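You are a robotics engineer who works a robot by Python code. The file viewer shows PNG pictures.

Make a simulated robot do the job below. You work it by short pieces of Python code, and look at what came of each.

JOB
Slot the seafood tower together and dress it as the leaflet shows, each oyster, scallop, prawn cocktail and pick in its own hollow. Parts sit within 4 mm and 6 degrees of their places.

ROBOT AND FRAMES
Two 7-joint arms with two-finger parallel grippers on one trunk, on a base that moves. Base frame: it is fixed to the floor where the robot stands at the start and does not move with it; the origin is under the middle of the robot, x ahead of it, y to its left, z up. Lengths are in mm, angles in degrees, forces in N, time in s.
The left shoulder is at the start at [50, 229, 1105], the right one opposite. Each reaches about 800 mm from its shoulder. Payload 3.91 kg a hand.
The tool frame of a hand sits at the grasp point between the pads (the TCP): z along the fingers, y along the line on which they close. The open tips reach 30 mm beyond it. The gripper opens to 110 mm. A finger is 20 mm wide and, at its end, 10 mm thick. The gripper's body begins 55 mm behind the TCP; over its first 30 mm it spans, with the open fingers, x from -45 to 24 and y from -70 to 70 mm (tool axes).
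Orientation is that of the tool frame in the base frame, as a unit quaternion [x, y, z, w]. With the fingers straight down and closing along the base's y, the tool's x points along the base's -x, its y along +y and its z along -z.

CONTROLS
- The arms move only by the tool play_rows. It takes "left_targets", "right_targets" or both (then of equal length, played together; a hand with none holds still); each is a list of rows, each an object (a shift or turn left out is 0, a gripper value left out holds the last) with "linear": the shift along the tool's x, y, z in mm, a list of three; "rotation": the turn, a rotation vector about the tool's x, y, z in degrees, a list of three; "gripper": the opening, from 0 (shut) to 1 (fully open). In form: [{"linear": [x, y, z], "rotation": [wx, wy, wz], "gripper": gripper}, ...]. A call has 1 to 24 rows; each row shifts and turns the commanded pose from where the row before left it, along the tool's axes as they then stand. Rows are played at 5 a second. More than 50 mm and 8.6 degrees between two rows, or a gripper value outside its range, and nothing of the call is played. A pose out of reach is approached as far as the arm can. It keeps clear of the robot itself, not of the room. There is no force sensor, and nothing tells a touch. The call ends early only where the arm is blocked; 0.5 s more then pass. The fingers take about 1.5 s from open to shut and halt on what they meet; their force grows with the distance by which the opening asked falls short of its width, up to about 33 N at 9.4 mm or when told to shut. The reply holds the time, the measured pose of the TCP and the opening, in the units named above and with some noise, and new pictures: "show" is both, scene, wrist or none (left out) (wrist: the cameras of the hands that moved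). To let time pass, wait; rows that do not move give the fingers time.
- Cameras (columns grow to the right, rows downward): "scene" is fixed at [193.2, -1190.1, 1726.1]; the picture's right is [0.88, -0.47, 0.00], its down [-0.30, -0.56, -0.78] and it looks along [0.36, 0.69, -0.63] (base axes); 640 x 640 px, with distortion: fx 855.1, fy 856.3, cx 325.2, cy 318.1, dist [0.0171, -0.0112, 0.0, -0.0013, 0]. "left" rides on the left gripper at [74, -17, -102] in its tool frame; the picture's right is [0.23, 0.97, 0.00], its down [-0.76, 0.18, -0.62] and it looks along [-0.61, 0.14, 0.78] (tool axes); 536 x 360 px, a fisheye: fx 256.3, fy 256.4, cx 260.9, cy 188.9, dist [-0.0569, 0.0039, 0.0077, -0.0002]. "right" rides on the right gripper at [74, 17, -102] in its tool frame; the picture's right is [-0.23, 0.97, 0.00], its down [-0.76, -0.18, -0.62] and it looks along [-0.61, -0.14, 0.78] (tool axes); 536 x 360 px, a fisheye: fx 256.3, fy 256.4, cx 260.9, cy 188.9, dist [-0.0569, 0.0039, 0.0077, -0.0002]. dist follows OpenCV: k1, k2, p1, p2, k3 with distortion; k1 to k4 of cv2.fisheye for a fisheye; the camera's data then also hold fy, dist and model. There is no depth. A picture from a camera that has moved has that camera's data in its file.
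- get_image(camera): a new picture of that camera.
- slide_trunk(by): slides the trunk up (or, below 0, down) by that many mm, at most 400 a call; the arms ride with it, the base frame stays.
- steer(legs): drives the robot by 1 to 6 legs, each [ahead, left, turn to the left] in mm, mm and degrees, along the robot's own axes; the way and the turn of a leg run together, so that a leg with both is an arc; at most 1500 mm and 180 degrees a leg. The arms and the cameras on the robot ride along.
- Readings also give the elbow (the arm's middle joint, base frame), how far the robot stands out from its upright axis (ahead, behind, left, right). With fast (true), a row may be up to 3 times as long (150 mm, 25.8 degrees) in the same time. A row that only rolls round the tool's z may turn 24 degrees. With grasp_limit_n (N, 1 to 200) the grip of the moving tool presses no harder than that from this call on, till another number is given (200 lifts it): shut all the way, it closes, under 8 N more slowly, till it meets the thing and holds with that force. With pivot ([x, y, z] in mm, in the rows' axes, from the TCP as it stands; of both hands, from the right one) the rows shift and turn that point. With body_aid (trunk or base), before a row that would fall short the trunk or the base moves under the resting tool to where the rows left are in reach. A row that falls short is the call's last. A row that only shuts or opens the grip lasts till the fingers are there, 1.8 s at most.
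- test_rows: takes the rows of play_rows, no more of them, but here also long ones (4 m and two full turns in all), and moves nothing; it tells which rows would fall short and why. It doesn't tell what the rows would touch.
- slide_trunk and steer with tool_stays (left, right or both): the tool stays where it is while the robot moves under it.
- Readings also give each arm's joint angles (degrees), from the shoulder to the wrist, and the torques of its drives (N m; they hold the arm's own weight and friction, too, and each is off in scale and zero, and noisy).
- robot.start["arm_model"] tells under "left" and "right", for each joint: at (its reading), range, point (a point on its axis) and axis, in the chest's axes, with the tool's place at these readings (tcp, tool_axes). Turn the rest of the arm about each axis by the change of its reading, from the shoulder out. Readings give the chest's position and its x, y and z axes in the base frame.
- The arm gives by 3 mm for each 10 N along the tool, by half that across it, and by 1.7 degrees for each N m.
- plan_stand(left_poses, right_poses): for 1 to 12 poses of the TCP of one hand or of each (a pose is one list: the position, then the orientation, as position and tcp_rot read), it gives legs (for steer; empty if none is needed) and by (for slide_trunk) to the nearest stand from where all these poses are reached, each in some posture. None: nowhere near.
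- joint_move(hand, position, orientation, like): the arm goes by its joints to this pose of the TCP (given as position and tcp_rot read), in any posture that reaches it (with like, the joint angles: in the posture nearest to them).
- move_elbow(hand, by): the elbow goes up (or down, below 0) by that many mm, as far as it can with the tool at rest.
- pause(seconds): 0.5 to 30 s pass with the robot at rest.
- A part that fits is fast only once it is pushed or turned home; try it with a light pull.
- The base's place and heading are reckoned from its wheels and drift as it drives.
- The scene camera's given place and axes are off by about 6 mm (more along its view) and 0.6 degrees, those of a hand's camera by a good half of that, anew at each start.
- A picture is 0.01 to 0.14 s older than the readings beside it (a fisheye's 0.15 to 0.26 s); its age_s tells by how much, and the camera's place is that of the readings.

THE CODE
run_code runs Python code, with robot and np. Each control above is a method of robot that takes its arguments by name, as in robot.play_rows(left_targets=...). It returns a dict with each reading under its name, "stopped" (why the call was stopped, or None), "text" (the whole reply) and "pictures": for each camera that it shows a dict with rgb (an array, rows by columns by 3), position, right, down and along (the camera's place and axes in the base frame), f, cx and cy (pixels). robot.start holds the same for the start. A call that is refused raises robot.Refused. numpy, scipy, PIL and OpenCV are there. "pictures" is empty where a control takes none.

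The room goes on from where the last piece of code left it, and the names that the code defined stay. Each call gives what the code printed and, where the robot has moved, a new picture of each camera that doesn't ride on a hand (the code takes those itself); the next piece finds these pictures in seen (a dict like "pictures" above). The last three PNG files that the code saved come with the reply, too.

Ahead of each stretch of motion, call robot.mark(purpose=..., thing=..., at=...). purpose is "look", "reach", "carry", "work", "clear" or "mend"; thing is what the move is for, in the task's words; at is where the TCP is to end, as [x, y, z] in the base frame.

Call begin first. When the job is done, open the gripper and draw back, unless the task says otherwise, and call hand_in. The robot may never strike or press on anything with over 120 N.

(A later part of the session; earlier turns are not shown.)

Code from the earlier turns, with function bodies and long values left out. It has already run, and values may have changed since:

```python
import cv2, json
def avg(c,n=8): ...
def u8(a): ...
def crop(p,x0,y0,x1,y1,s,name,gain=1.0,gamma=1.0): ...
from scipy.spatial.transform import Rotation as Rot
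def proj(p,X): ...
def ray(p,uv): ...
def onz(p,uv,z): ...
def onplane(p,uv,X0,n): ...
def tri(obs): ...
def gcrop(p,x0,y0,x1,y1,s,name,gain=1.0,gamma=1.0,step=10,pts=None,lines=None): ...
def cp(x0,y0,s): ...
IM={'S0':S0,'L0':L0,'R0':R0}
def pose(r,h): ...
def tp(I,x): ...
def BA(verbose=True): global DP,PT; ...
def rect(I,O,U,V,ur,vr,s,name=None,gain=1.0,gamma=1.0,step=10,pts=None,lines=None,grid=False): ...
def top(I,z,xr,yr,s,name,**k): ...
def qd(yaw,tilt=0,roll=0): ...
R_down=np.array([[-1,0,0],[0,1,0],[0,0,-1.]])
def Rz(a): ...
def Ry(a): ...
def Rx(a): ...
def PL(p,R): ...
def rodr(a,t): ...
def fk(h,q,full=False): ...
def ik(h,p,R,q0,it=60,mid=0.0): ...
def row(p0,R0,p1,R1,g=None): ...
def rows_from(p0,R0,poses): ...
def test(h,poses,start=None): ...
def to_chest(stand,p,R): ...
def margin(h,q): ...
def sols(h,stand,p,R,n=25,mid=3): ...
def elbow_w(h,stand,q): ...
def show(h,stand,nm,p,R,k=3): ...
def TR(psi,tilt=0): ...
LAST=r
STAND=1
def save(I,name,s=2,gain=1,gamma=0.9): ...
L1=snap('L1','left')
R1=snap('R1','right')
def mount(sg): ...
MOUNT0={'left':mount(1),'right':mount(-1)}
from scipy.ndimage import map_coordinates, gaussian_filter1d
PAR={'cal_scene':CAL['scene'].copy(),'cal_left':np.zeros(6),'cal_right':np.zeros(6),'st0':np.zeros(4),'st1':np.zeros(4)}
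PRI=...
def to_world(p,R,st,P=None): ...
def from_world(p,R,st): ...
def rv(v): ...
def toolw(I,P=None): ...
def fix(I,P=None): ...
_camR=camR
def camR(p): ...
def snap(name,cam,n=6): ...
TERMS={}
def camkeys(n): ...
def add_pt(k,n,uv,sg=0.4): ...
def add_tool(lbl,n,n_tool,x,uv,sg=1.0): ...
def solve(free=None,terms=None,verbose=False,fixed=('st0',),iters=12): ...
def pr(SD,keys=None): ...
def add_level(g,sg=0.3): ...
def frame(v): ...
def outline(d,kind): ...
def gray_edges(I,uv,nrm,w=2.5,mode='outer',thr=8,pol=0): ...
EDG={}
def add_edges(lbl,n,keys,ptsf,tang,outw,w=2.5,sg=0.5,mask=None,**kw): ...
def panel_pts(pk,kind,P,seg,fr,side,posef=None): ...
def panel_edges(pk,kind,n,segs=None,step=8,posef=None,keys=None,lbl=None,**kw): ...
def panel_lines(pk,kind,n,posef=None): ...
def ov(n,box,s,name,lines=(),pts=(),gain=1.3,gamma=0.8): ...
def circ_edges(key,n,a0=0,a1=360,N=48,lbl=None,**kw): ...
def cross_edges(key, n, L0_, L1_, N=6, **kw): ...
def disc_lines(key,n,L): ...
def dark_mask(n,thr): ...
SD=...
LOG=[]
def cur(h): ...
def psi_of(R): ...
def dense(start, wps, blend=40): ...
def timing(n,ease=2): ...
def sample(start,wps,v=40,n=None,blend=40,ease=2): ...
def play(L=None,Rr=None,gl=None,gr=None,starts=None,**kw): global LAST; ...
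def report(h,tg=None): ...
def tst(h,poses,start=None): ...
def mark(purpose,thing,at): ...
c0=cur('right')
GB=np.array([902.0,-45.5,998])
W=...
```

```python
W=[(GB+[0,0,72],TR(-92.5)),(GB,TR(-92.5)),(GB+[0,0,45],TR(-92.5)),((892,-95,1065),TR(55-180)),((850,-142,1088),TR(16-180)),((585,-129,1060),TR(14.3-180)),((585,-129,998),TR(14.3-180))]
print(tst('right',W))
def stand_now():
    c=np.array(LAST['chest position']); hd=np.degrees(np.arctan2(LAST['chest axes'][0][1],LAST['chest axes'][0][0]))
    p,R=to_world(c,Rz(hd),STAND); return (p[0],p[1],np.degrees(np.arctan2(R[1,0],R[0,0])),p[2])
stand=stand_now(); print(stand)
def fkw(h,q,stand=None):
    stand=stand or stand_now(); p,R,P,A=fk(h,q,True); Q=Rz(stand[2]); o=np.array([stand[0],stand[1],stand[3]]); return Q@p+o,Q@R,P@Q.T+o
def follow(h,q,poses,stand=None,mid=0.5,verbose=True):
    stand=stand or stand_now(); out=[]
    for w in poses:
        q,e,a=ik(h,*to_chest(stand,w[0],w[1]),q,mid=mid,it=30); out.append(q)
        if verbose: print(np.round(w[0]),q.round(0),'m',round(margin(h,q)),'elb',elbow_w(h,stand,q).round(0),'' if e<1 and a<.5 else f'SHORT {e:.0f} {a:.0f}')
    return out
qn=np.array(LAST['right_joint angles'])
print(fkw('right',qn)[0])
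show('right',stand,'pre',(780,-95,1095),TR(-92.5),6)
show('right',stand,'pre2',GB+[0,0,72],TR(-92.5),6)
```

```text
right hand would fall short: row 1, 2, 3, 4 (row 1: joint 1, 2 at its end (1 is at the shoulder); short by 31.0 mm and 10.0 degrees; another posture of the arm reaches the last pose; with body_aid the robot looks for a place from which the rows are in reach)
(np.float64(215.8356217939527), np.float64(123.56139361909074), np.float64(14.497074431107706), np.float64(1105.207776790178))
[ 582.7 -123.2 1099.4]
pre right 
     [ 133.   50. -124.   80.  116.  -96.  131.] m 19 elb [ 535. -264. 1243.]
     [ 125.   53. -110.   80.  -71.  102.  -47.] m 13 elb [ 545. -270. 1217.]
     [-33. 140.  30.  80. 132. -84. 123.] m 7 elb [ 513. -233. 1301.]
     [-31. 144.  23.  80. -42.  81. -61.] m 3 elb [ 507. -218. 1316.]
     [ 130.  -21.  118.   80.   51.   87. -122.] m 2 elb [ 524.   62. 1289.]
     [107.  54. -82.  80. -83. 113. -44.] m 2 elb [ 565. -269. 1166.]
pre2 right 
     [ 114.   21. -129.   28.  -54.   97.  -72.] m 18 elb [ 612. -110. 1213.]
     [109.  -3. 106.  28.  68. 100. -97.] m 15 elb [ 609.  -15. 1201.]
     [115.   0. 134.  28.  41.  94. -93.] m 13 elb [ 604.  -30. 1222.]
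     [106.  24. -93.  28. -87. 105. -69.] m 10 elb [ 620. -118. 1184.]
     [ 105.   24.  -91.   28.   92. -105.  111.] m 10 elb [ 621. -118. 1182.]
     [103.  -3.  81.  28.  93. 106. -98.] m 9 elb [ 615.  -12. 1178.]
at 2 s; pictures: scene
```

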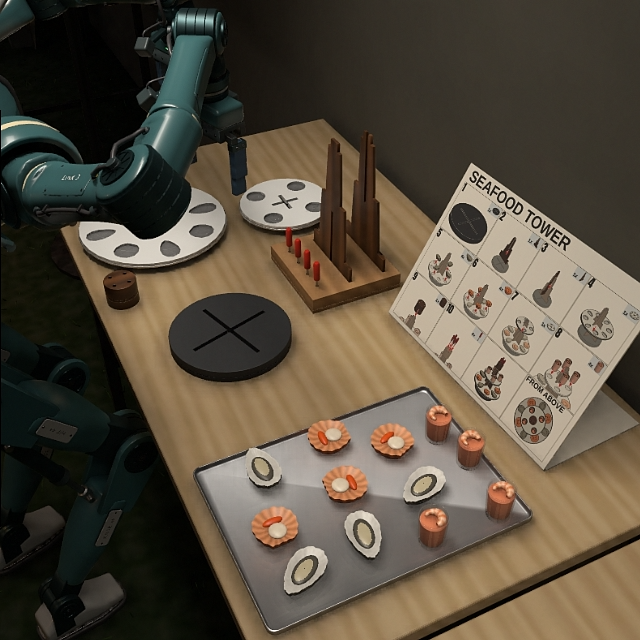

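```python
for tz in (1105,1200,1260):
    sd=stand[:3]+(tz,); print('trunk',tz)
    follow('right',[114,21,-129,28,-54,97,-72],W[:5]+[((720,-135,1075),TR(14.3-180))]+W[5:],sd,mid=3)
    print(' p2')
    follow('right',[81,66,-81,74,-37,68,-76],[((834,-70,990),TR(-92.5,-90)),((834,-70,1030),TR(-92.5,-90)),((700,-150,1200),TR(-85,-90)),((590,-155,1280),TR(-75.7,-90)),((590,-155,1130),TR(-75.7,-90)),((590,-155,990),TR(-75.7,-90))],sd,mid=3)
```

```text
trunk 1105
[ 902.  -46. 1070.] [ 113.   21. -126.   28.  -56.   97.  -71.] m 18 elb [ 613. -111. 1210.] 
[902. -46. 998.] [ 109.   27. -125.   40.  -60.   88.  -66.] m 22 elb [ 616. -139. 1188.] 
[ 902.  -46. 1043.] [ 111.   25. -122.   34.  -61.   94.  -68.] m 21 elb [ 614. -127. 1200.] 
[ 892  -95 1065] [ 116.   31. -123.   38.  -62.   96.  -38.] m 19 elb [ 602. -163. 1214.] 
[ 850 -142 1088] [ 126.   43. -126.   55.  -64.   97.    4.] m 18 elb [ 565. -228. 1235.] 
[ 720 -135 1075] [ 139.   64. -124.   98.  -69.   99.   29.] m 16 elb [ 492. -323. 1210.] 
[ 585 -129 1060] [ 148.   82. -119.  128.  -66.  108.   48.] m 7 elb [ 436. -371. 1150.] 
[ 585 -129  998] [ 138.   87. -120.  133.  -76.  101.   47.] m 11 elb [ 428. -377. 1123.] 
 p2
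[834 -70 990] [ 64.  62. -71.  61.  -6.  75. -99.] m 40 elb [ 533. -304. 1041.] 
[ 834  -70 1030] [ 68.  64. -70.  64.  -7.  74. -94.] m 41 elb [ 530. -310. 1054.] 
[ 700 -150 1200] [ 81.  87. -63.  84.  -4.  84. -72.] m 31 elb [ 432. -376. 1109.] 
[ 590 -155 1280] [ 88.  95. -55.  95.   3.  89. -57.] m 26 elb [ 389. -389. 1117.] 
[ 590 -155 1130] [ 77. 105. -76. 104.   4.  90. -89.] m 25 elb [ 342. -395. 1123.] 
[ 590 -155  990] [  69.  100.  -94.  101.   -1.   89. -115.] m 26 elb [ 369. -393. 1115.] 
trunk 1200
[ 902.  -46. 1070.] [ 108.   27. -128.   41.  -58.   85.  -66.] m 19 elb [ 617. -141. 1278.] 
[902. -46. 998.] [ 101.   28. -125.   43.  -61.   78.  -64.] m 22 elb [ 624. -145. 1243.] 
[ 902.  -46. 1043.] [ 105.   29. -123.   43.  -62.   83.  -64.] m 24 elb [ 620. -147. 1260.] 
[ 892  -95 1065] [ 109.   36. -124.   48.  -63.   84.  -34.] m 23 elb [ 606. -185. 1276.] 
[ 850 -142 1088] [ 118.   48. -125.   65.  -68.   86.    9.] m 22 elb [ 569. -250. 1291.] 
[ 720 -135 1075] [ 128.   69. -124.  104.  -77.   89.   31.] m 23 elb [ 495. -334. 1268.] 
[ 585 -129 1060] [ 133.   89. -122.  135.  -81.   97.   47.] m 9 elb [ 423. -379. 1209.] 
[ 585 -129  998] [ 122.   90. -125.  136.  -92.   88.   46.] m 8 elb [ 420. -380. 1200.] 
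 p2
[834 -70 990] [  56.   54.  -72.   48.   -5.   81. -110.] m 34 elb [ 545. -275. 1096.] 
[ 834  -70 1030] [  59.   58.  -71.   55.   -5.   78. -106.] m 37 elb [ 538. -291. 1113.] 
[ 700 -150 1200] [ 65.  90. -65.  87.  -0.  83. -90.] m 32 elb [ 419. -381. 1200.] 
[ 590 -155 1280] [ 70. 105. -60. 103.   7.  90. -81.] m 25 elb [ 345. -394. 1230.] 
[ 590 -155 1130] [  63.  103.  -81.  103.    2.   89. -109.] m 26 elb [ 357. -393. 1226.] 
[ 590 -155  990] [  54.   90.  -95.   91.    0.   89. -131.] m 26 elb [ 414. -382. 1187.] 
trunk 1260
[ 902.  -46. 1070.] [ 103.   28. -126.   43.  -60.   79.  -65.] m 21 elb [ 622. -145. 1310.] 
[902. -46. 998.] [  94.   27. -124.   41.  -63.   73.  -65.] m 23 elb [ 628. -139. 1268.] 
[ 902.  -46. 1043.] [  98.   29. -121.   43.  -65.   77.  -64.] m 26 elb [ 625. -147. 1290.] 
[ 892  -95 1065] [ 103.   37. -123.   50.  -65.   78.  -33.] m 24 elb [ 611. -188. 1307.] 
[ 850 -142 1088] [ 111.   50. -123.   67.  -71.   80.   10.] m 24 elb [ 575. -254. 1325.] 
[ 720 -135 1075] [ 120.   70. -125.  105.  -82.   81.   32.] m 22 elb [ 500. -335. 1309.] 
[ 585 -129 1060] [ 122.   90. -124.  136.  -92.   88.   46.] m 8 elb [ 420. -380. 1260.] 
[ 585 -129  998] [ 111.   87. -128.  134. -101.   77.   48.] m 10 elb [ 430. -377. 1259.] 
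 p2
[834 -70 990] [  53.   45.  -73.   32.   -5.   89. -116.] m 26 elb [ 558. -235. 1125.] 
[ 834  -70 1030] [  55.   51.  -72.   44.   -5.   83. -112.] m 32 elb [ 548. -265. 1145.] 
[ 700 -150 1200] [  57.   89.  -67.   86.    1.   83. -100.] m 32 elb [ 423. -379. 1253.] 
[ 590 -155 1280] [ 60. 107. -64. 105.   7.  90. -95.] m 25 elb [ 342. -393. 1303.] 
[ 590 -155 1130] [  52.   99.  -82.   99.    1.   89. -120.] m 26 elb [ 380. -390. 1278.] 
[ 590 -155  990] [  44.   82.  -92.   82.    0.   90. -138.] m 25 elb [ 439. -370. 1214.]
at 2 s; pictures: none, as the robot has not moved
```

```python
sd=stand[:3]+(stand[3]+110,)
PRE=(GB+[-6,0,85],TR(-92.5))
qt=follow('right',[108,27,-128,41,-58,85,-66],[PRE],sd,mid=3)[0]
for f in np.linspace(0,1,11):
    p,R,P=fkw('right',qn+(qt-qn)*f,sd); print(round(f,1),p,R[:,2].round(2).tolist(),'tip',p+30*R[:,2],'elb',P[3])
```

```text
[ 896.  -46. 1083.] [ 109.   29. -125.   45.  -60.   84.  -64.] m 22 elb [ 615. -151. 1293.] 
0.0 [ 582.7 -123.2 1209.4] [-0.0, -0.0, -1.0] tip [ 582.7 -123.2 1179.4] elb [ 411.6 -360.1 1329.5]
0.1 [ 612.  -149.8 1193.9] [-0.05, 0.21, -0.98] tip [ 610.6 -143.4 1164.6] elb [ 403.9 -376.8 1285.6]
0.2 [ 641.7 -164.8 1164.9] [-0.08, 0.4, -0.91] tip [ 639.2 -152.7 1137.5] elb [ 410.2 -382.3 1240.7]
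0.3 [ 672.  -162.1 1127.1] [-0.13, 0.54, -0.83] tip [ 668.1 -145.8 1102.2] elb [ 429.7 -376.5 1200.5]
0.4 [ 701.6 -140.9 1087. ] [-0.19, 0.63, -0.76] tip [ 696.  -122.1 1064.3] elb [ 459.8 -360.2 1170.4]
0.5 [ 728.7 -106.3 1050.5] [-0.25, 0.65, -0.72] tip [ 721.2  -86.7 1029. ] elb [ 496.6 -335.  1154.1]
0.6 [ 753.2  -67.7 1021.6] [-0.31, 0.62, -0.72] tip [744.  -49.1 999.9] elb [ 535.1 -302.8 1153.9]
0.7 [ 778.1  -36.1 1003.4] [-0.33, 0.53, -0.78] tip [768.2 -20.2 980. ] elb [ 570.3 -266.2 1169.9]
0.8 [ 808.8  -20.2 1001. ] [-0.3, 0.39, -0.87] tip [799.8  -8.5 974.9] elb [ 597.7 -227.4 1200.6]
0.9 [ 849.1  -24.1 1023.5] [-0.19, 0.21, -0.96] tip [843.5 -17.7 994.7] elb [ 613.4 -188.4 1243. ]
1.0 [ 896.   -45.5 1083. ] [0.0, -0.0, -1.0] tip [ 896.   -45.5 1053. ] elb [ 615.1 -151.1 1293.2]
at 2 s; pictures: none, as the robot has not moved
```

```python
mark('reach','upright panel with the slot at its top',GB)
LAST=robot.slide_trunk(by=110,tool_stays='both'); print(LAST['stopped'])
report('left');report('right')
print(tst('right',W))
```

```text
the arm was blocked (the scanner: something stands in the trunk's way); the commanded pose is now the measured one
left t=4.6 at [ 659.7  190.4 1059.5] ypr [14.53, -0.03, 0.03] read-cam [-1.5 -0.9 -0.7] w=109.9
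    q [103.4, 5.0, -86.6, 79.4, -77.6, 96.8, -104.4] tau [15.43, 1.88, 6.98, -1.82, -0.08, 0.17, -0.05] elbow [489.7, 438.8, 1208.2] chest z 1134.9
right t=4.6 at [ 583.1 -124.4 1099. ] ypr [14.54, -0.01, -0.03] read-cam [-0.9  0.4 -0. ] w=110.2
    q [-2.0, 106.3, 27.8, 127.6, -61.1, 99.2, -135.6] tau [4.22, 4.64, 3.28, -1.67, 0.21, 0.16, 0.1] elbow [417.9, -366.6, 1231.6] chest z 1134.9
right hand would fall short: row 1, 2, 3, 4 (row 1: joint 1, 2 at its end (1 is at the shoulder); short by 26.0 mm and 8.0 degrees; another posture of the arm reaches the last pose; with body_aid the robot looks for a place from which the rows are in reach)
at 5 s; pictures: scene
```

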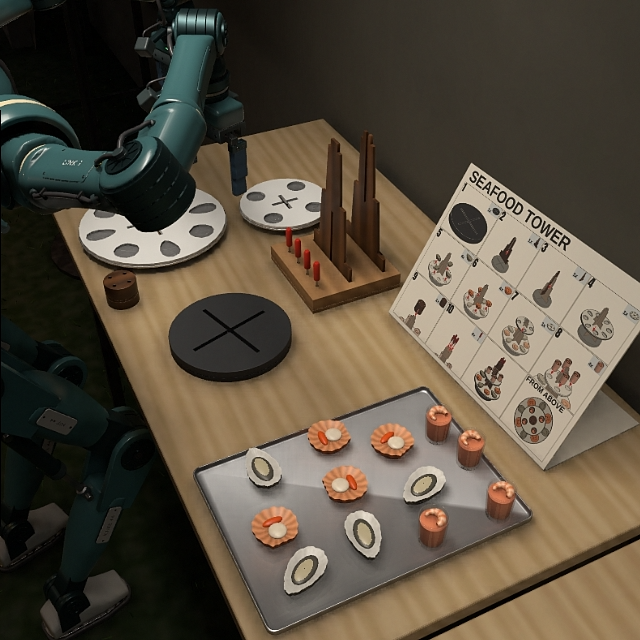

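```python
print(LAST['text'])
R2=snap('R2','right'); L2=snap('L2','left')
def flow(A,B,box):
    x0,y0,x1,y1=box; a=A['rgb'][y0:y1,x0:x1].mean(2).astype(np.float32); b=B['rgb'][y0:y1,x0:x1].mean(2).astype(np.float32)
    Wm=np.eye(2,3,dtype=np.float32); cv2.findTransformECC(a,b,Wm,cv2.MOTION_TRANSLATION,(3,100,1e-6),None,1); return Wm[:,2]
for A,B,ks in ((R1,R2,['base_c','bp_c','oyA','pk1','cap++']),(L1,L2,['bp_c','sp_c','pk1'])):
    print(B['tool'][0]-A['tool'][0],B['read'][0]-A['read'][0])
    for k in ks:
        I2=dict(B,name=A['name'])
        u1=proj(fix(A),PAR['X_'+k])[0];u2=proj(fix(I2),PAR['X_'+k])[0]; x,y=u1.round().astype(int)
        print(k,'pred',np.round(u2-u1,2).tolist(),'seen',np.round(flow(A,B,(x-16,max(y-16,0),x+16,y+16)).astype(float),2).tolist())
```

```text
time: 4.6
left_position: [655.7, 189.4, 1058.0]
left_tcp_rot: [-0.129, 0.992, 0.0, 0.0]
left_gripper_width: 109.9
left_joint angles: [103.4, 5.0, -86.6, 79.4, -77.6, 96.8, -104.4]
left_joint torques: [15.43, 1.88, 6.98, -1.82, -0.08, 0.17, -0.05]
left_elbow: [489.7, 438.8, 1208.2]
right_position: [581.8, -124.6, 1098.3]
right_tcp_rot: [-0.129, 0.992, 0.001, -0.001]
right_gripper_width: 110.2
right_joint angles: [-2.0, 106.3, 27.8, 127.6, -61.1, 99.2, -135.6]
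right_joint torques: [4.22, 4.64, 3.28, -1.67, 0.21, 0.16, 0.1]
right_elbow: [417.9, -366.6, 1231.6]
trunk travel left (down, up): [-355.0, 148.0]
robot x, y, heading: [212.2, 118.7, 15.0]
stands out: [490.0, 295.0, 295.0, 595.0]
chest position: [213.7, 120.6, 1134.9]
chest axes: [[0.9665, 0.2567, 0.0], [-0.2567, 0.9665, 0.0], [0.0, 0.0, 1.0]]
stopped: the arm was blocked (the scanner: something stands in the trunk's way); the commanded pose is now the measured one
[ 0.3 -0.6  1.1] [-0.2 -1.9 -1.2]
base_c pred [0.32, -0.14] seen [-0.37, -0.82]
bp_c pred [-0.15, -0.13] seen [0.06, -0.49]
oyA pred [0.53, -0.21] seen [-0.35, -0.72]
pk1 pred [0.2, -0.29] seen [-0.36, -0.59]
cap++ pred [-0.06, 0.03] seen [-0.21, -0.75]
[ 0.3  0.3 -0.3] [ 0.3  0.3 -0.3]
bp_c pred [0.02, -0.19] seen [-0.22, -0.86]
sp_c pred [-0.15, -0.13] seen [-0.42, -0.67]
pk1 pred [-0.16, -0.25] seen [-0.42, -0.95]
at 5 s; pictures: none, as the robot has not moved
```

```python
for k in PRI:
    if k.startswith('dp_'): PRI[k]=(np.zeros(6),np.array([.7,.7,.7,.1,.1,.1]))
def camkeys(n):
    I=IM[n]; k=['cal_'+I['cam']]
    if I['cam']!='scene':
        k+=['st%d'%I['stand'],'dp_'+n]
        if 'dp_'+n not in PAR: PAR['dp_'+n]=np.zeros(6); PRI['dp_'+n]=(np.zeros(6),np.array([.7,.7,.7,.1,.1,.1]))
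    return k
stand=stand_now(); qn=np.array(LAST['right_joint angles'])
for tgt,q0 in (((660,-125,1095),[120,72,-100,115,-70,105,-90]),((700,-115,1095),[120,72,-100,115,-70,105,-90])):
    qt=follow('right',q0,[(np.array(tgt,float),TR(-30))],stand,mid=0.5)[0]
    for f in np.linspace(0,1,6):
        p,R,P=fkw('right',qn+(qt-qn)*f,stand); print('  ',round(f,1),p,R[:,2].round(2).tolist(),'elb',P[3])
    follow('right',qt,W[:2],stand,mid=0.5)
```

```text
[ 660. -125. 1095.] [122.  74. -98. 113. -73. 108. -95.] m 7 elb [ 481. -347. 1189.] 
   0.0 [ 583.1 -123.  1098.1] [-0.0, -0.0, -1.0] elb [ 415.7 -365.9 1230.9]
   0.2 [ 592.5 -153.1 1090.7] [-0.0, 0.1, -0.99] elb [ 395.4 -381.9 1193.1]
   0.4 [ 605.4 -157.4 1077.4] [-0.02, 0.19, -0.98] elb [ 403.3 -384.6 1156.5]
   0.6 [ 623.  -143.1 1070.1] [-0.04, 0.21, -0.98] elb [ 431.4 -376.2 1139.1]
   0.8 [ 642.1 -126.4 1075.3] [-0.04, 0.15, -0.99] elb [ 463.4 -361.6 1150.5]
   1.0 [ 660. -125. 1095.] [0.0, 0.0, -1.0] elb [ 481.1 -346.8 1188.8]
[ 902.  -46. 1070.] [ 107.   27. -105.   34.  -76.   98.  -66.] m 17 elb [ 619. -134. 1212.] 
[902. -46. 998.] [ 101.   30. -105.   42.  -76.   90.  -63.] m 25 elb [ 621. -153. 1182.] 
[ 700. -115. 1095.] [120.  68. -99. 104. -74. 105. -99.] m 10 elb [ 505. -328. 1200.] 
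   0.0 [ 583.1 -123.  1098.1] [-0.0, -0.0, -1.0] elb [ 415.7 -365.9 1230.9]
   0.2 [ 600.5 -154.  1088.7] [-0.0, 0.13, -0.99] elb [ 398.5 -382.2 1187.1]
   0.4 [ 621.7 -156.  1072.2] [-0.03, 0.24, -0.97] elb [ 412.9 -382.3 1147.5]
   0.6 [ 647.6 -136.6 1063. ] [-0.06, 0.26, -0.96] elb [ 448.6 -369.1 1132. ]
   0.8 [ 674.4 -115.4 1069.3] [-0.06, 0.18, -0.98] elb [ 486.3 -348.5 1150.6]
   1.0 [ 700. -115. 1095.] [0.0, 0.0, -1.0] elb [ 505.1 -327.8 1200.1]
[ 902.  -46. 1070.] [ 107.   27. -105.   34.  -76.   98.  -66.] m 17 elb [ 619. -134. 1212.] 
[902. -46. 998.] [ 101.   30. -105.   42.  -76.   90.  -63.] m 25 elb [ 621. -153. 1182.]
at 5 s; pictures: none, as the robot has not moved
```

```python
def jmove(h,p,R,like):
    global LAST
    pr_,Rr_=from_world(p,R,STAND)
    LAST=robot.joint_move(hand=h,position=pr_.tolist(),orientation=Rot.from_matrix(Rr_).as_quat().tolist(),like=[float(x) for x in like]); print(LAST['stopped']); report(h,(np.array(p,float),R))
mark('reach','upright panel with the slot at its top',GB)
tg=(np.array([680,-120,1095.]),TR(-55))
qt=follow('right',[121,71,-98,108,-73,106,-70],[tg],stand,mid=0.5)[0]
jmove('right',*tg,qt)
t=tst('right',W); print(t)
if 'short' not in t:
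    P_=sample(cur('right'),[(GB+[0,0,70],TR(-92.5))],v=40)
    play(Rr=P_,gr=np.linspace(0.9,0.3,len(P_)))
    R3=snap('R3','right'); L3=snap('L3','left'); S3=snap('S3','scene')
    ov('R3',(120,0,420,260),4,'a.png',panel_lines('pB','top','R3')+panel_lines('pF','bot','R3'))
    ov('L3',(0,80,150,300),5,'b.png',panel_lines('pB','top','L3')+panel_lines('pF','bot','L3'))
```

```text
[ 680. -120. 1095.] [121.  71. -98. 108. -74. 107. -72.] m 8 elb [ 494. -338. 1194.] 
stopped (right hand): the arm was blocked; the commanded pose is now the measured one
right t=8.6 at [ 627.3 -151.8 1057.5] ypr [-28.46, 8.56, 10.59] read-cam [-0.1  1.4  2.1] w=110.2 err [-52.7 -31.8 -37.5] [13.69, -0.67, 25.63]
    q [34.5, 86.6, -10.8, 117.8, -69.8, 103.9, -101.7] tau [4.14, 4.68, 3.36, -0.13, 0.26, -0.29, 0.08] elbow [427.0, -378.8, 1129.5] chest z 1134.7
every row is in reach
STOPPED stopped in row 9 (right hand): the arm was blocked; the commanded pose is now the measured one
right t=11.8 at [ 822.1  -77.  1057.2] ypr [-74.22, 3.21, 1.63] read-cam [0.7 1.  0.2] w=46.1 err [-79.9 -31.5 -10.8] [3.39, -1.25, 18.23]
    q [86.4, 47.9, -61.9, 74.0, -97.5, 110.9, -66.8] tau [10.29, -0.78, 3.62, 1.13, 0.13, -0.07, 0.11] elbow [590.3, -239.7, 1129.8] chest z 1134.6
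at 12 s; pictures: scene, a.png, b.png
```

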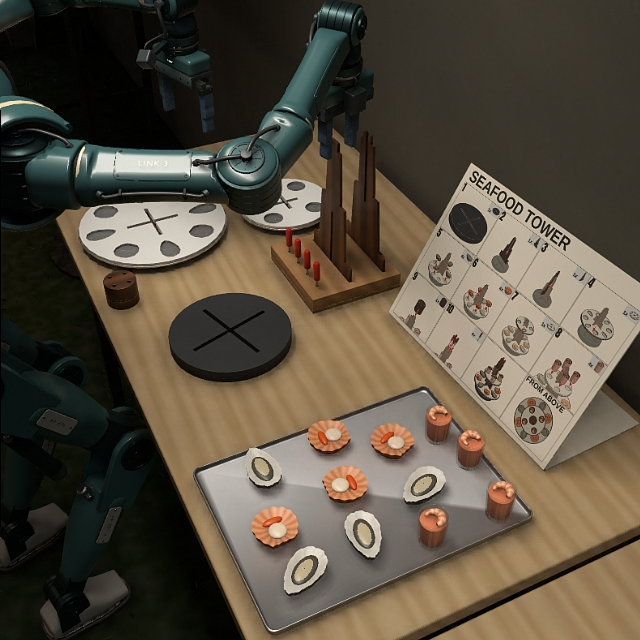

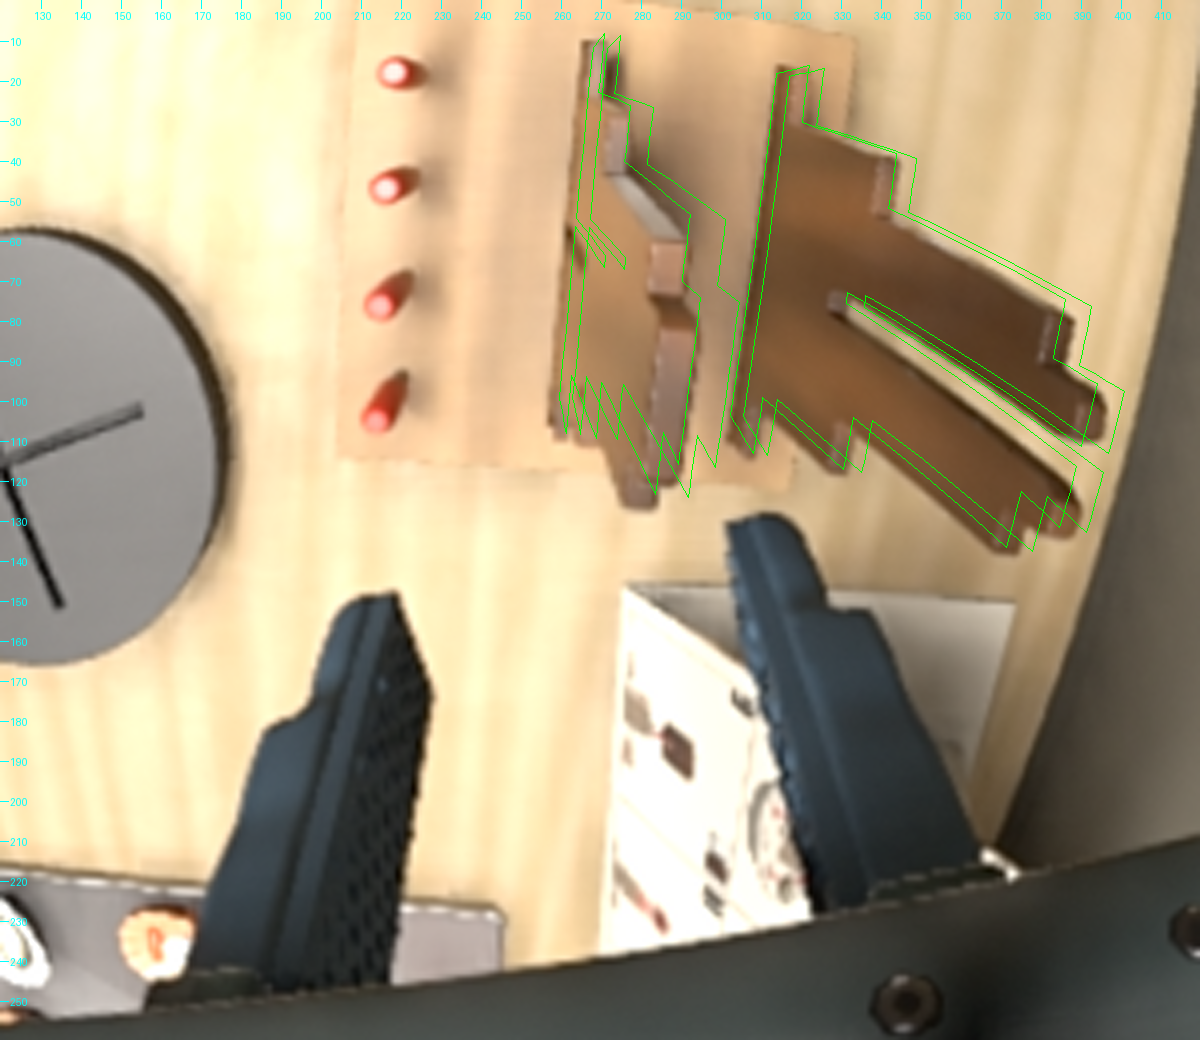

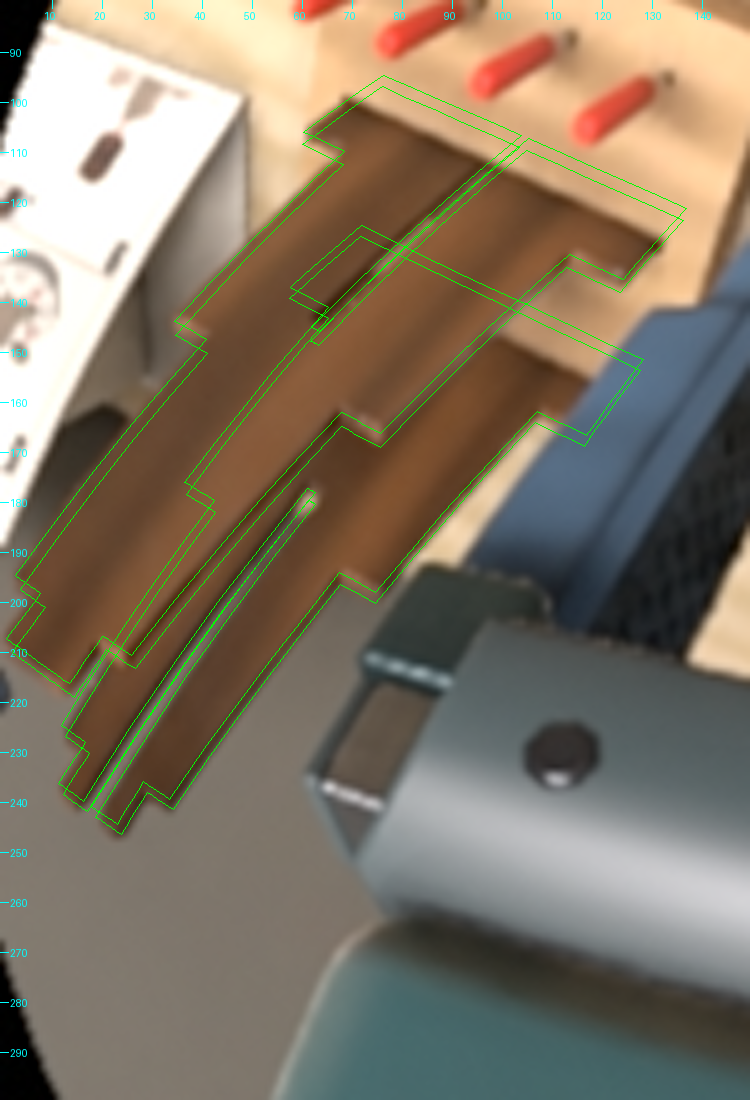

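```python
print(LAST['text'])
print(cur('left')[0],psi_of(cur('left')[1]),cur('right')[0],psi_of(cur('right')[1]))
print(R3['age_s'],L3['age_s'])
save(S3,'a.png',2,1.6,0.7); save(L3,'b.png',2,1.3,0.7); save(R3,'c.png',2,1.0,0.9)
```

```text
time: 11.8
left_position: [656.2, 190.4, 1037.5]
left_tcp_rot: [-0.129, 0.992, 0.0, 0.001]
left_gripper_width: 109.9
left_joint angles: [101.6, 5.3, -87.7, 80.7, -79.1, 95.1, -103.9]
left_joint torques: [14.7, 2.03, 6.76, -1.25, -0.12, 0.03, -0.02]
left_elbow: [499.7, 445.3, 1196.9]
right_position: [822.0, -75.1, 1056.7]
right_tcp_rot: [0.601, 0.798, 0.029, -0.014]
right_gripper_width: 46.1
right_joint angles: [86.4, 47.9, -61.9, 74.0, -97.5, 110.9, -66.8]
right_joint torques: [10.29, -0.78, 3.62, 1.13, 0.13, -0.07, 0.11]
right_elbow: [590.3, -239.7, 1129.8]
right joints allow a turn about the tool's z of: [240.0, -100.0]
trunk travel left (down, up): [-354.0, 149.0]
robot x, y, heading: [213.9, 120.9, 14.8]
stands out: [592.0, 295.0, 295.0, 516.0]
chest position: [214.0, 120.2, 1134.6]
chest axes: [[0.9665, 0.2567, 0.0002], [-0.2567, 0.9665, -0.0001], [-0.0003, 0.0001, 1.0]]
stopped in row 9 (right hand): the arm was blocked; the commanded pose is now the measured one
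[ 658.9  191.5 1038.2] [14.4 -0.1 -0. ] [ 822.1  -77.  1057.2] [-74.2   3.2   1.6]
0.24 0.202
at 12 s; pictures: a.png, b.png, c.png
```

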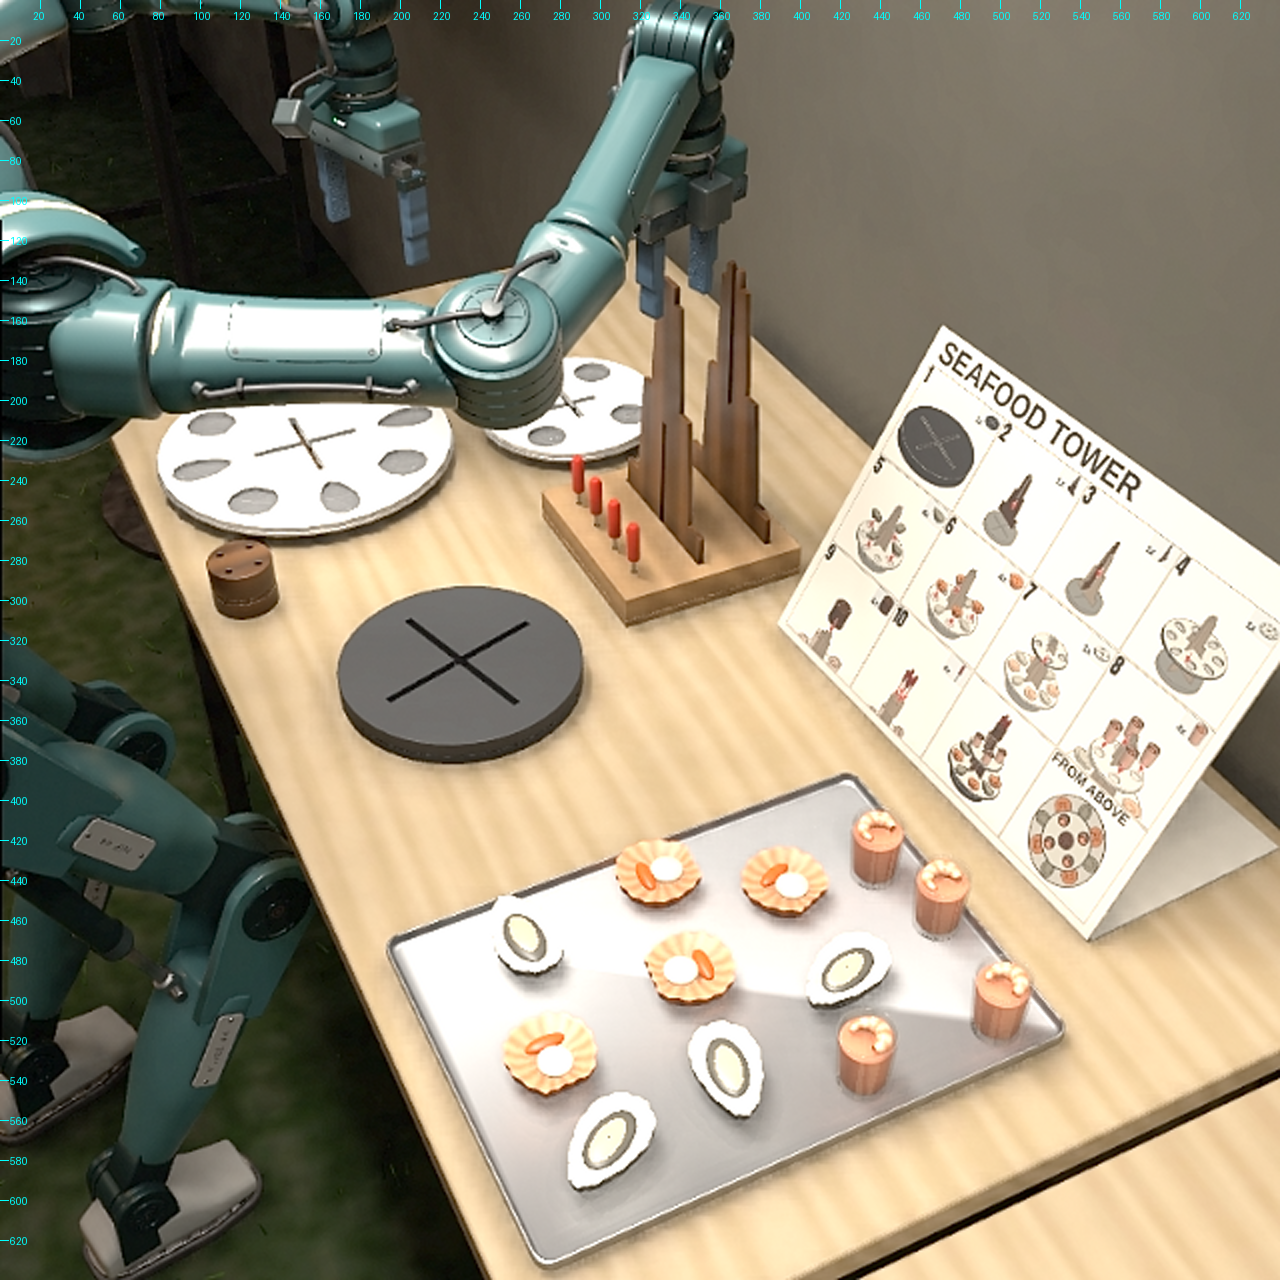

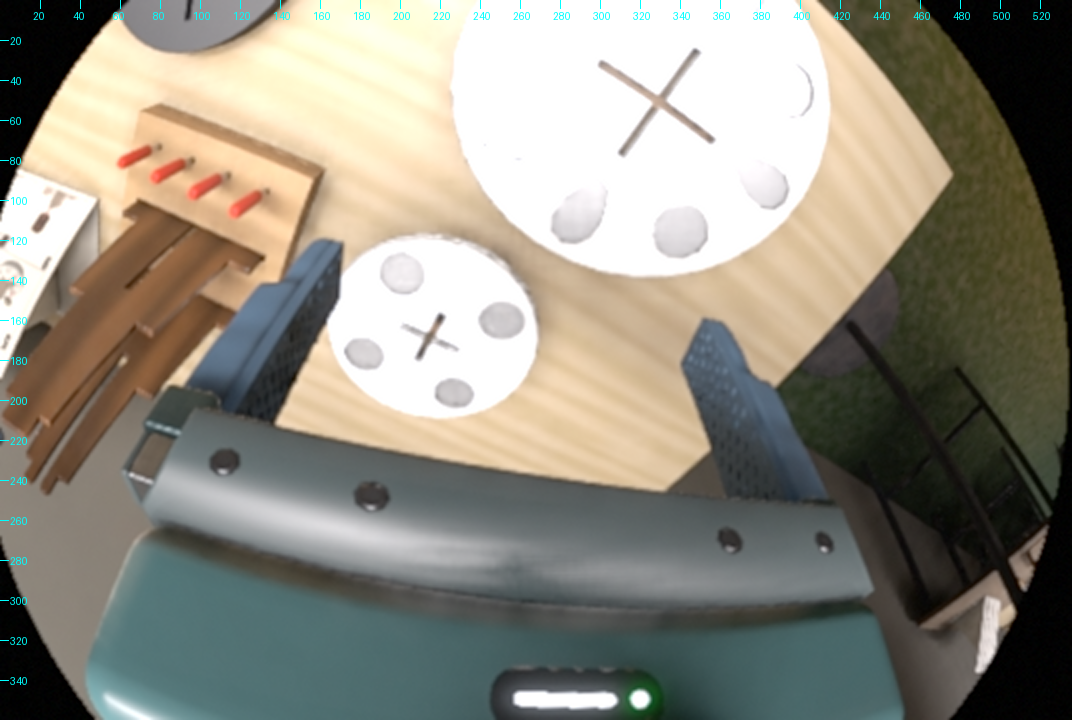

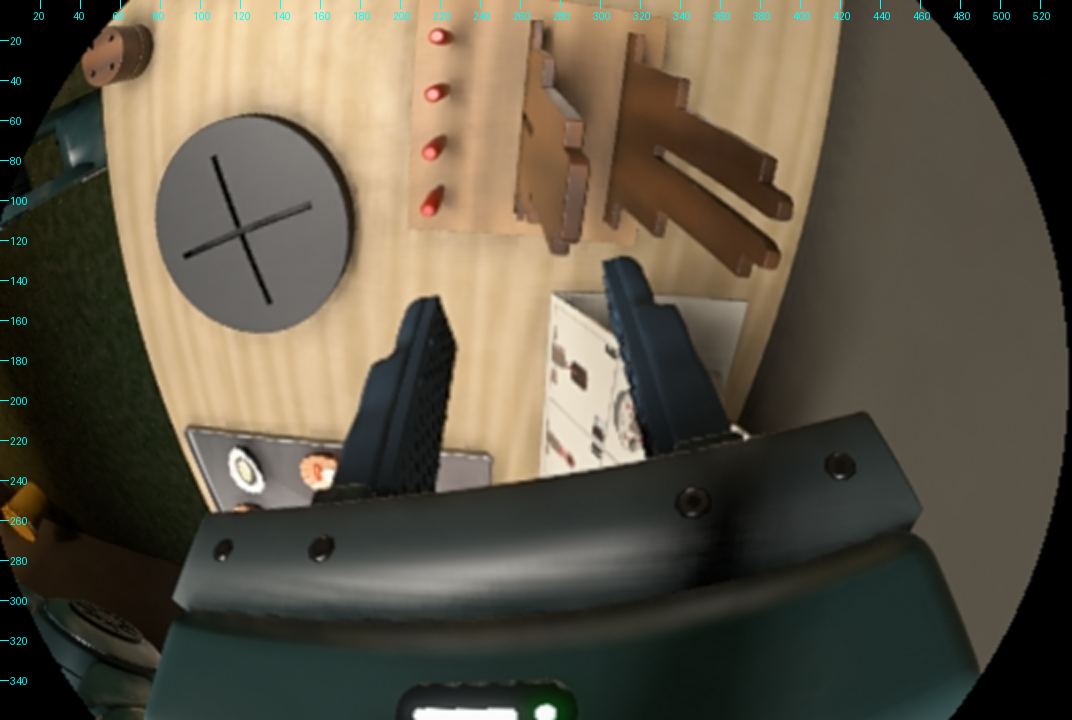

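```python
mark('mend','trunk held at its limit',cur('right')[0])
LAST=robot.slide_trunk(by=-30,tool_stays='both'); print(LAST['stopped'])
report('left');report('right'); print(LAST['trunk travel left (down, up)'],LAST['robot x, y, heading'])
print(tst('right',W))
```

```text
None
left t=13.1 at [ 659.   191.4 1038. ] ypr [14.38, -0.11, -0.0] read-cam [-0.2 -1.   0.1] w=109.9
    q [104.1, 4.8, -86.1, 78.7, -77.1, 97.6, -104.7] tau [14.65, 2.05, 6.46, -1.29, -0.2, 0.03, -0.01] elbow [491.8, 436.2, 1183.4] chest z 1106.5
right t=13.1 at [ 822.2  -77.2 1056.7] ypr [-74.21, 3.22, 1.59] read-cam [0.2 2.3 1.1] w=46.1
    q [89.8, 46.6, -61.7, 71.6, -97.1, 113.8, -67.3] tau [10.92, -1.25, 3.49, 1.06, 0.16, 0.03, 0.14] elbow [591.6, -236.2, 1115.6] chest z 1106.5
[-324.0, 179.0] [213.7, 121.0, 14.8]
every row is in reach
at 13 s; pictures: scene
```

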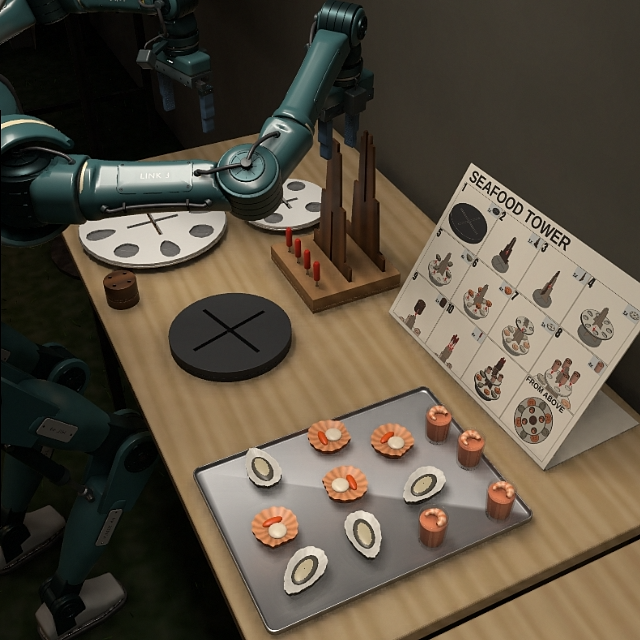

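```python
mark('reach','upright panel with the slot at its top',GB)
LAST=robot.move_elbow(hand='right',by=100); print(LAST['stopped'])
report('left');report('right')
print(tst('right',W))
```

```text
None
left t=14.7 at [ 659.   191.7 1037.9] ypr [14.42, -0.09, 0.0] read-cam [-0.3 -1.1  0.1] w=109.9
    q [104.4, 4.7, -85.9, 78.4, -76.9, 97.9, -104.8] tau [15.73, 1.05, 7.18, -1.56, -0.07, 0.15, -0.07] elbow [492.7, 440.8, 1182.2] chest z 1103.6
right t=14.7 at [ 821.9  -77.1 1057.5] ypr [-74.24, 3.23, 1.63] read-cam [-0.   1.1  1.6] w=46.1
    q [121.0, 47.1, -114.7, 71.3, -67.7, 92.9, -70.3] tau [9.82, -3.92, 3.96, -1.23, 0.15, -0.02, 0.08] elbow [563.8, -243.6, 1211.6] chest z 1103.6
every row is in reach
at 15 s; pictures: scene
```

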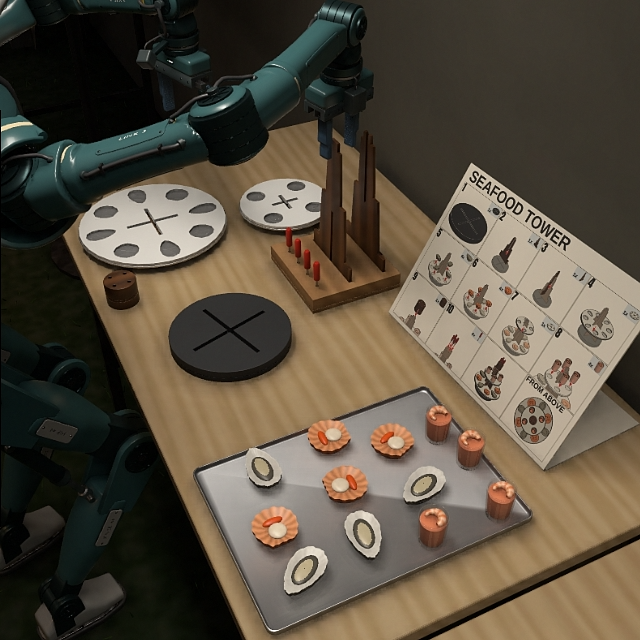

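```python
P_=sample(cur('right'),[((850,-72,1074),TR(-82)),(GB+[0,0,68],TR(-92.5))],v=25,blend=25)
play(Rr=P_,gr=0.3)
R4=snap('R4','right'); S4=snap('S4','scene')
ov('R4',(120,0,420,260),4,'a.png',panel_lines('pB','top','R4')+panel_lines('pF','bot','R4')+disc_lines('base','R4',76),gain=1,gamma=0.9)
p,R=toolw(R4)
fl=[proj(fix(S4),p+np.array([[x,y,30],[-x,y,30]])@R.T) for x in (10,) for y in (-R4['width']/2-8,R4['width']/2)]
ov('S4',(310,70,410,200),7,'b.png',panel_lines('pB','top','S4')+fl)
```

```text
right t=16.7 at [ 903.9  -43.9 1066. ] ypr [-92.34, -0.15, -0.2] read-cam [0.6 1.6 1.5] w=33.5 err [ 1.9  1.6 -0. ] [-0.14, 0.2, 0.16]
    q [110.1, 21.4, -114.4, 25.2, -67.0, 100.1, -71.3] tau [13.25, -2.14, 1.42, -1.1, 0.01, -0.09, 0.13] elbow [617.5, -109.8, 1194.7] chest z 1103.6
at 17 s; pictures: scene, a.png, b.png
```

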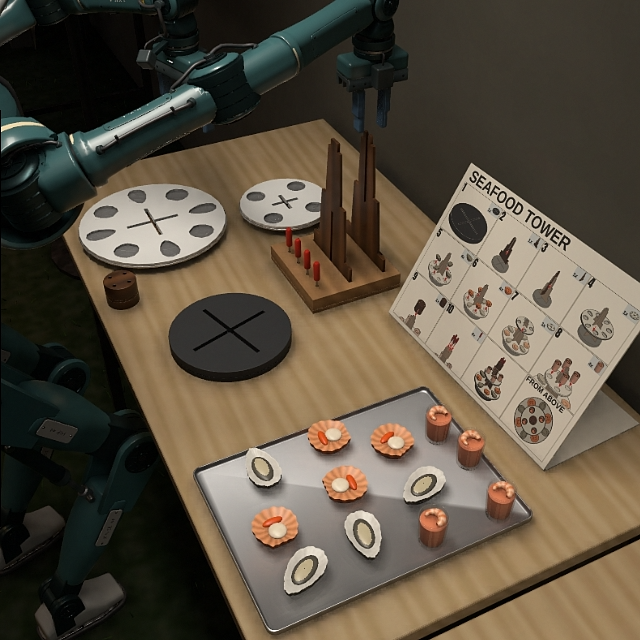

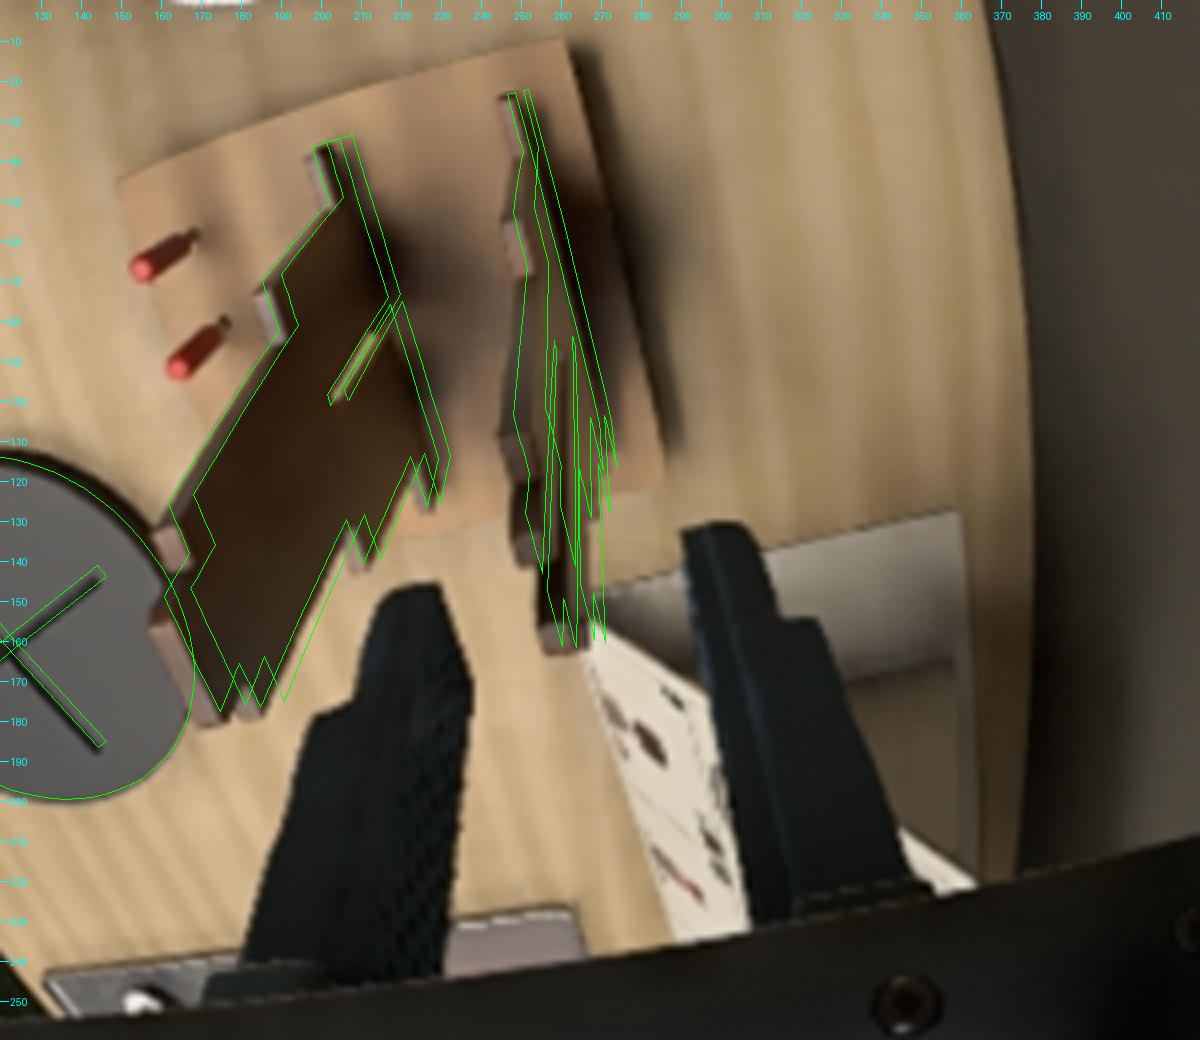

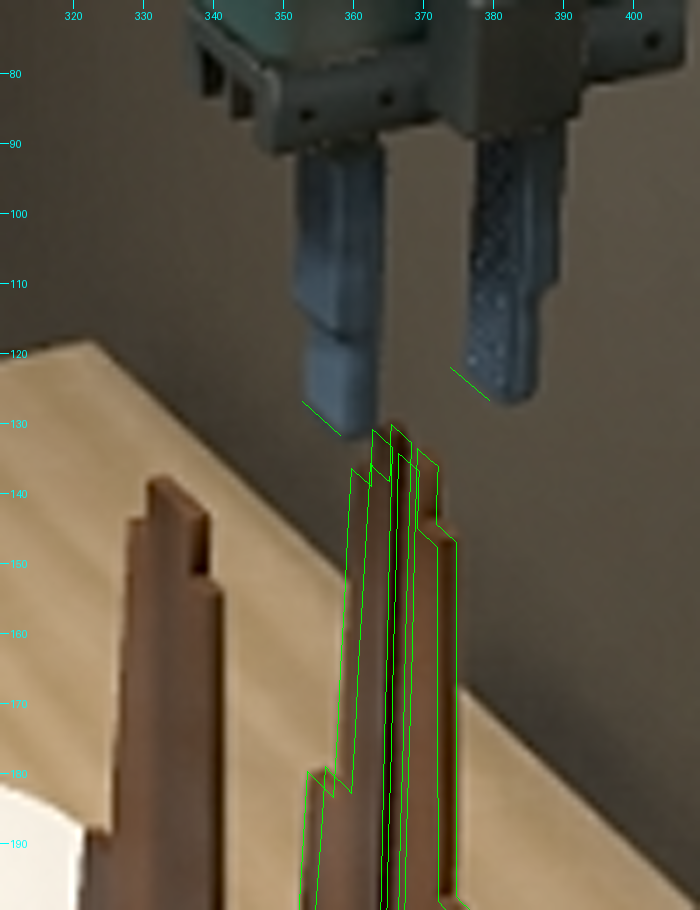

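```python
a4=cp(120,0,4)
for k,uv in {'rack_t+':a4(117,180),'pk3':a4(193,235),'pk2':a4(224,323),'base_+x':a4(101,571),'base_-y':a4(99,747)}.items(): add_pt(k,'R4',uv,0.6)
PRI['dp_R4']=(np.zeros(6),np.array([3,3,3,.3,.3,.3]))
def add_local(lbl,n,key,x,uv,sg=0.6):
    uv=np.array(uv,float);x=np.array(x,float)
    def f(P):
        p,R=frame(P[key]); return (proj(fix(IM[n],P),p+R@x)[0]-uv)/sg
    TERMS[('loc',lbl,n)]=(camkeys(n)+[key],f)
add_local('t1','R4','pF',(0,0,272),a4(186,670)); add_local('t2','R4','pF',(17.5,0,256),a4(171,547)); add_local('t3','R4','pB',(7.5,0,272),a4(532,548)); add_local('t4','R4','pB',(-7.5,0,272),a4(558,638))
SD=solve(free=['dp_R4'],verbose=True); pr(SD)
for rep in range(2):
    panel_edges('pF','bot','R4',segs=[4,5,6,7,14,16],mask=lambda uv,X:(X[:,2]>782),w=2)
    panel_edges('pB','top','R4',segs=[2,3,4,5,6,7,8],w=2)
    circ_edges('base','R4',-120,-20,16,pol=1,mode='max',mask=lambda uv,X:uv[:,1]>186); cross_edges('base','R4',12,68,pol=1,mode='max',w=1.5,thr=3,sg=0.7)
    SD=solve(free=['dp_R4'],verbose=rep)
pr(SD)
ov('R4',(120,0,330,210),6,'a.png',panel_lines('pB','top','R4')+panel_lines('pF','bot','R4')+disc_lines('base','R4',76),gain=1.2,gamma=0.7)
gcrop(R4,200,100,330,200,10,'b.png',1.5,0.6)
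p,R=toolw(R4); pb,Rb=frame(PAR['pB']); print('panel top in tool',R.T@(pb+Rb@[0,0,272]-p),'bottom',R.T@(pb-p))
for y in(-1,1):
    for x in (9.5,-9.5): print(x,y,proj(fix(R4),p+R@[x,y*R4['width']/2,30])[0])
```

```text
big ('pt', 'base_+x', 'R4') [-1.7  3.4]
  big ('loc', 't2', 'R4') [ 1.4 -2.5]
  big ('loc', 't3', 'R4') [-0.2  3.1]
dp_R4 [3.14, 0.54, -3.07, 0.15, 0.09, -0.09] +- [0.39, 0.6, 0.94, 0.16, 0.11, 0.18]
  big ('pt', 'base_+x', 'R4') [-1.8  3.7]
  big ('loc', 't1', 'R4') [ 3.4 -0.6]
  big ('loc', 't2', 'R4') [ 4.1 -2.2]
  big ('loc', 't3', 'R4') [-0.3  3.2]
dp_R4 [3.63, 2.44, 0.65, 0.07, -0.19, -0.01] +- [0.15, 0.22, 0.45, 0.06, 0.05, 0.06]
panel top in tool [-4.  -5.5 43. ] bottom [ -3.9  -4.5 315. ]
9.5 -1 [230.2 144.1]
-9.5 -1 [239.3 170.7]
9.5 1 [288.2 132. ]
-9.5 1 [293.8 160.1]
at 17 s; pictures: a.png, b.png
```

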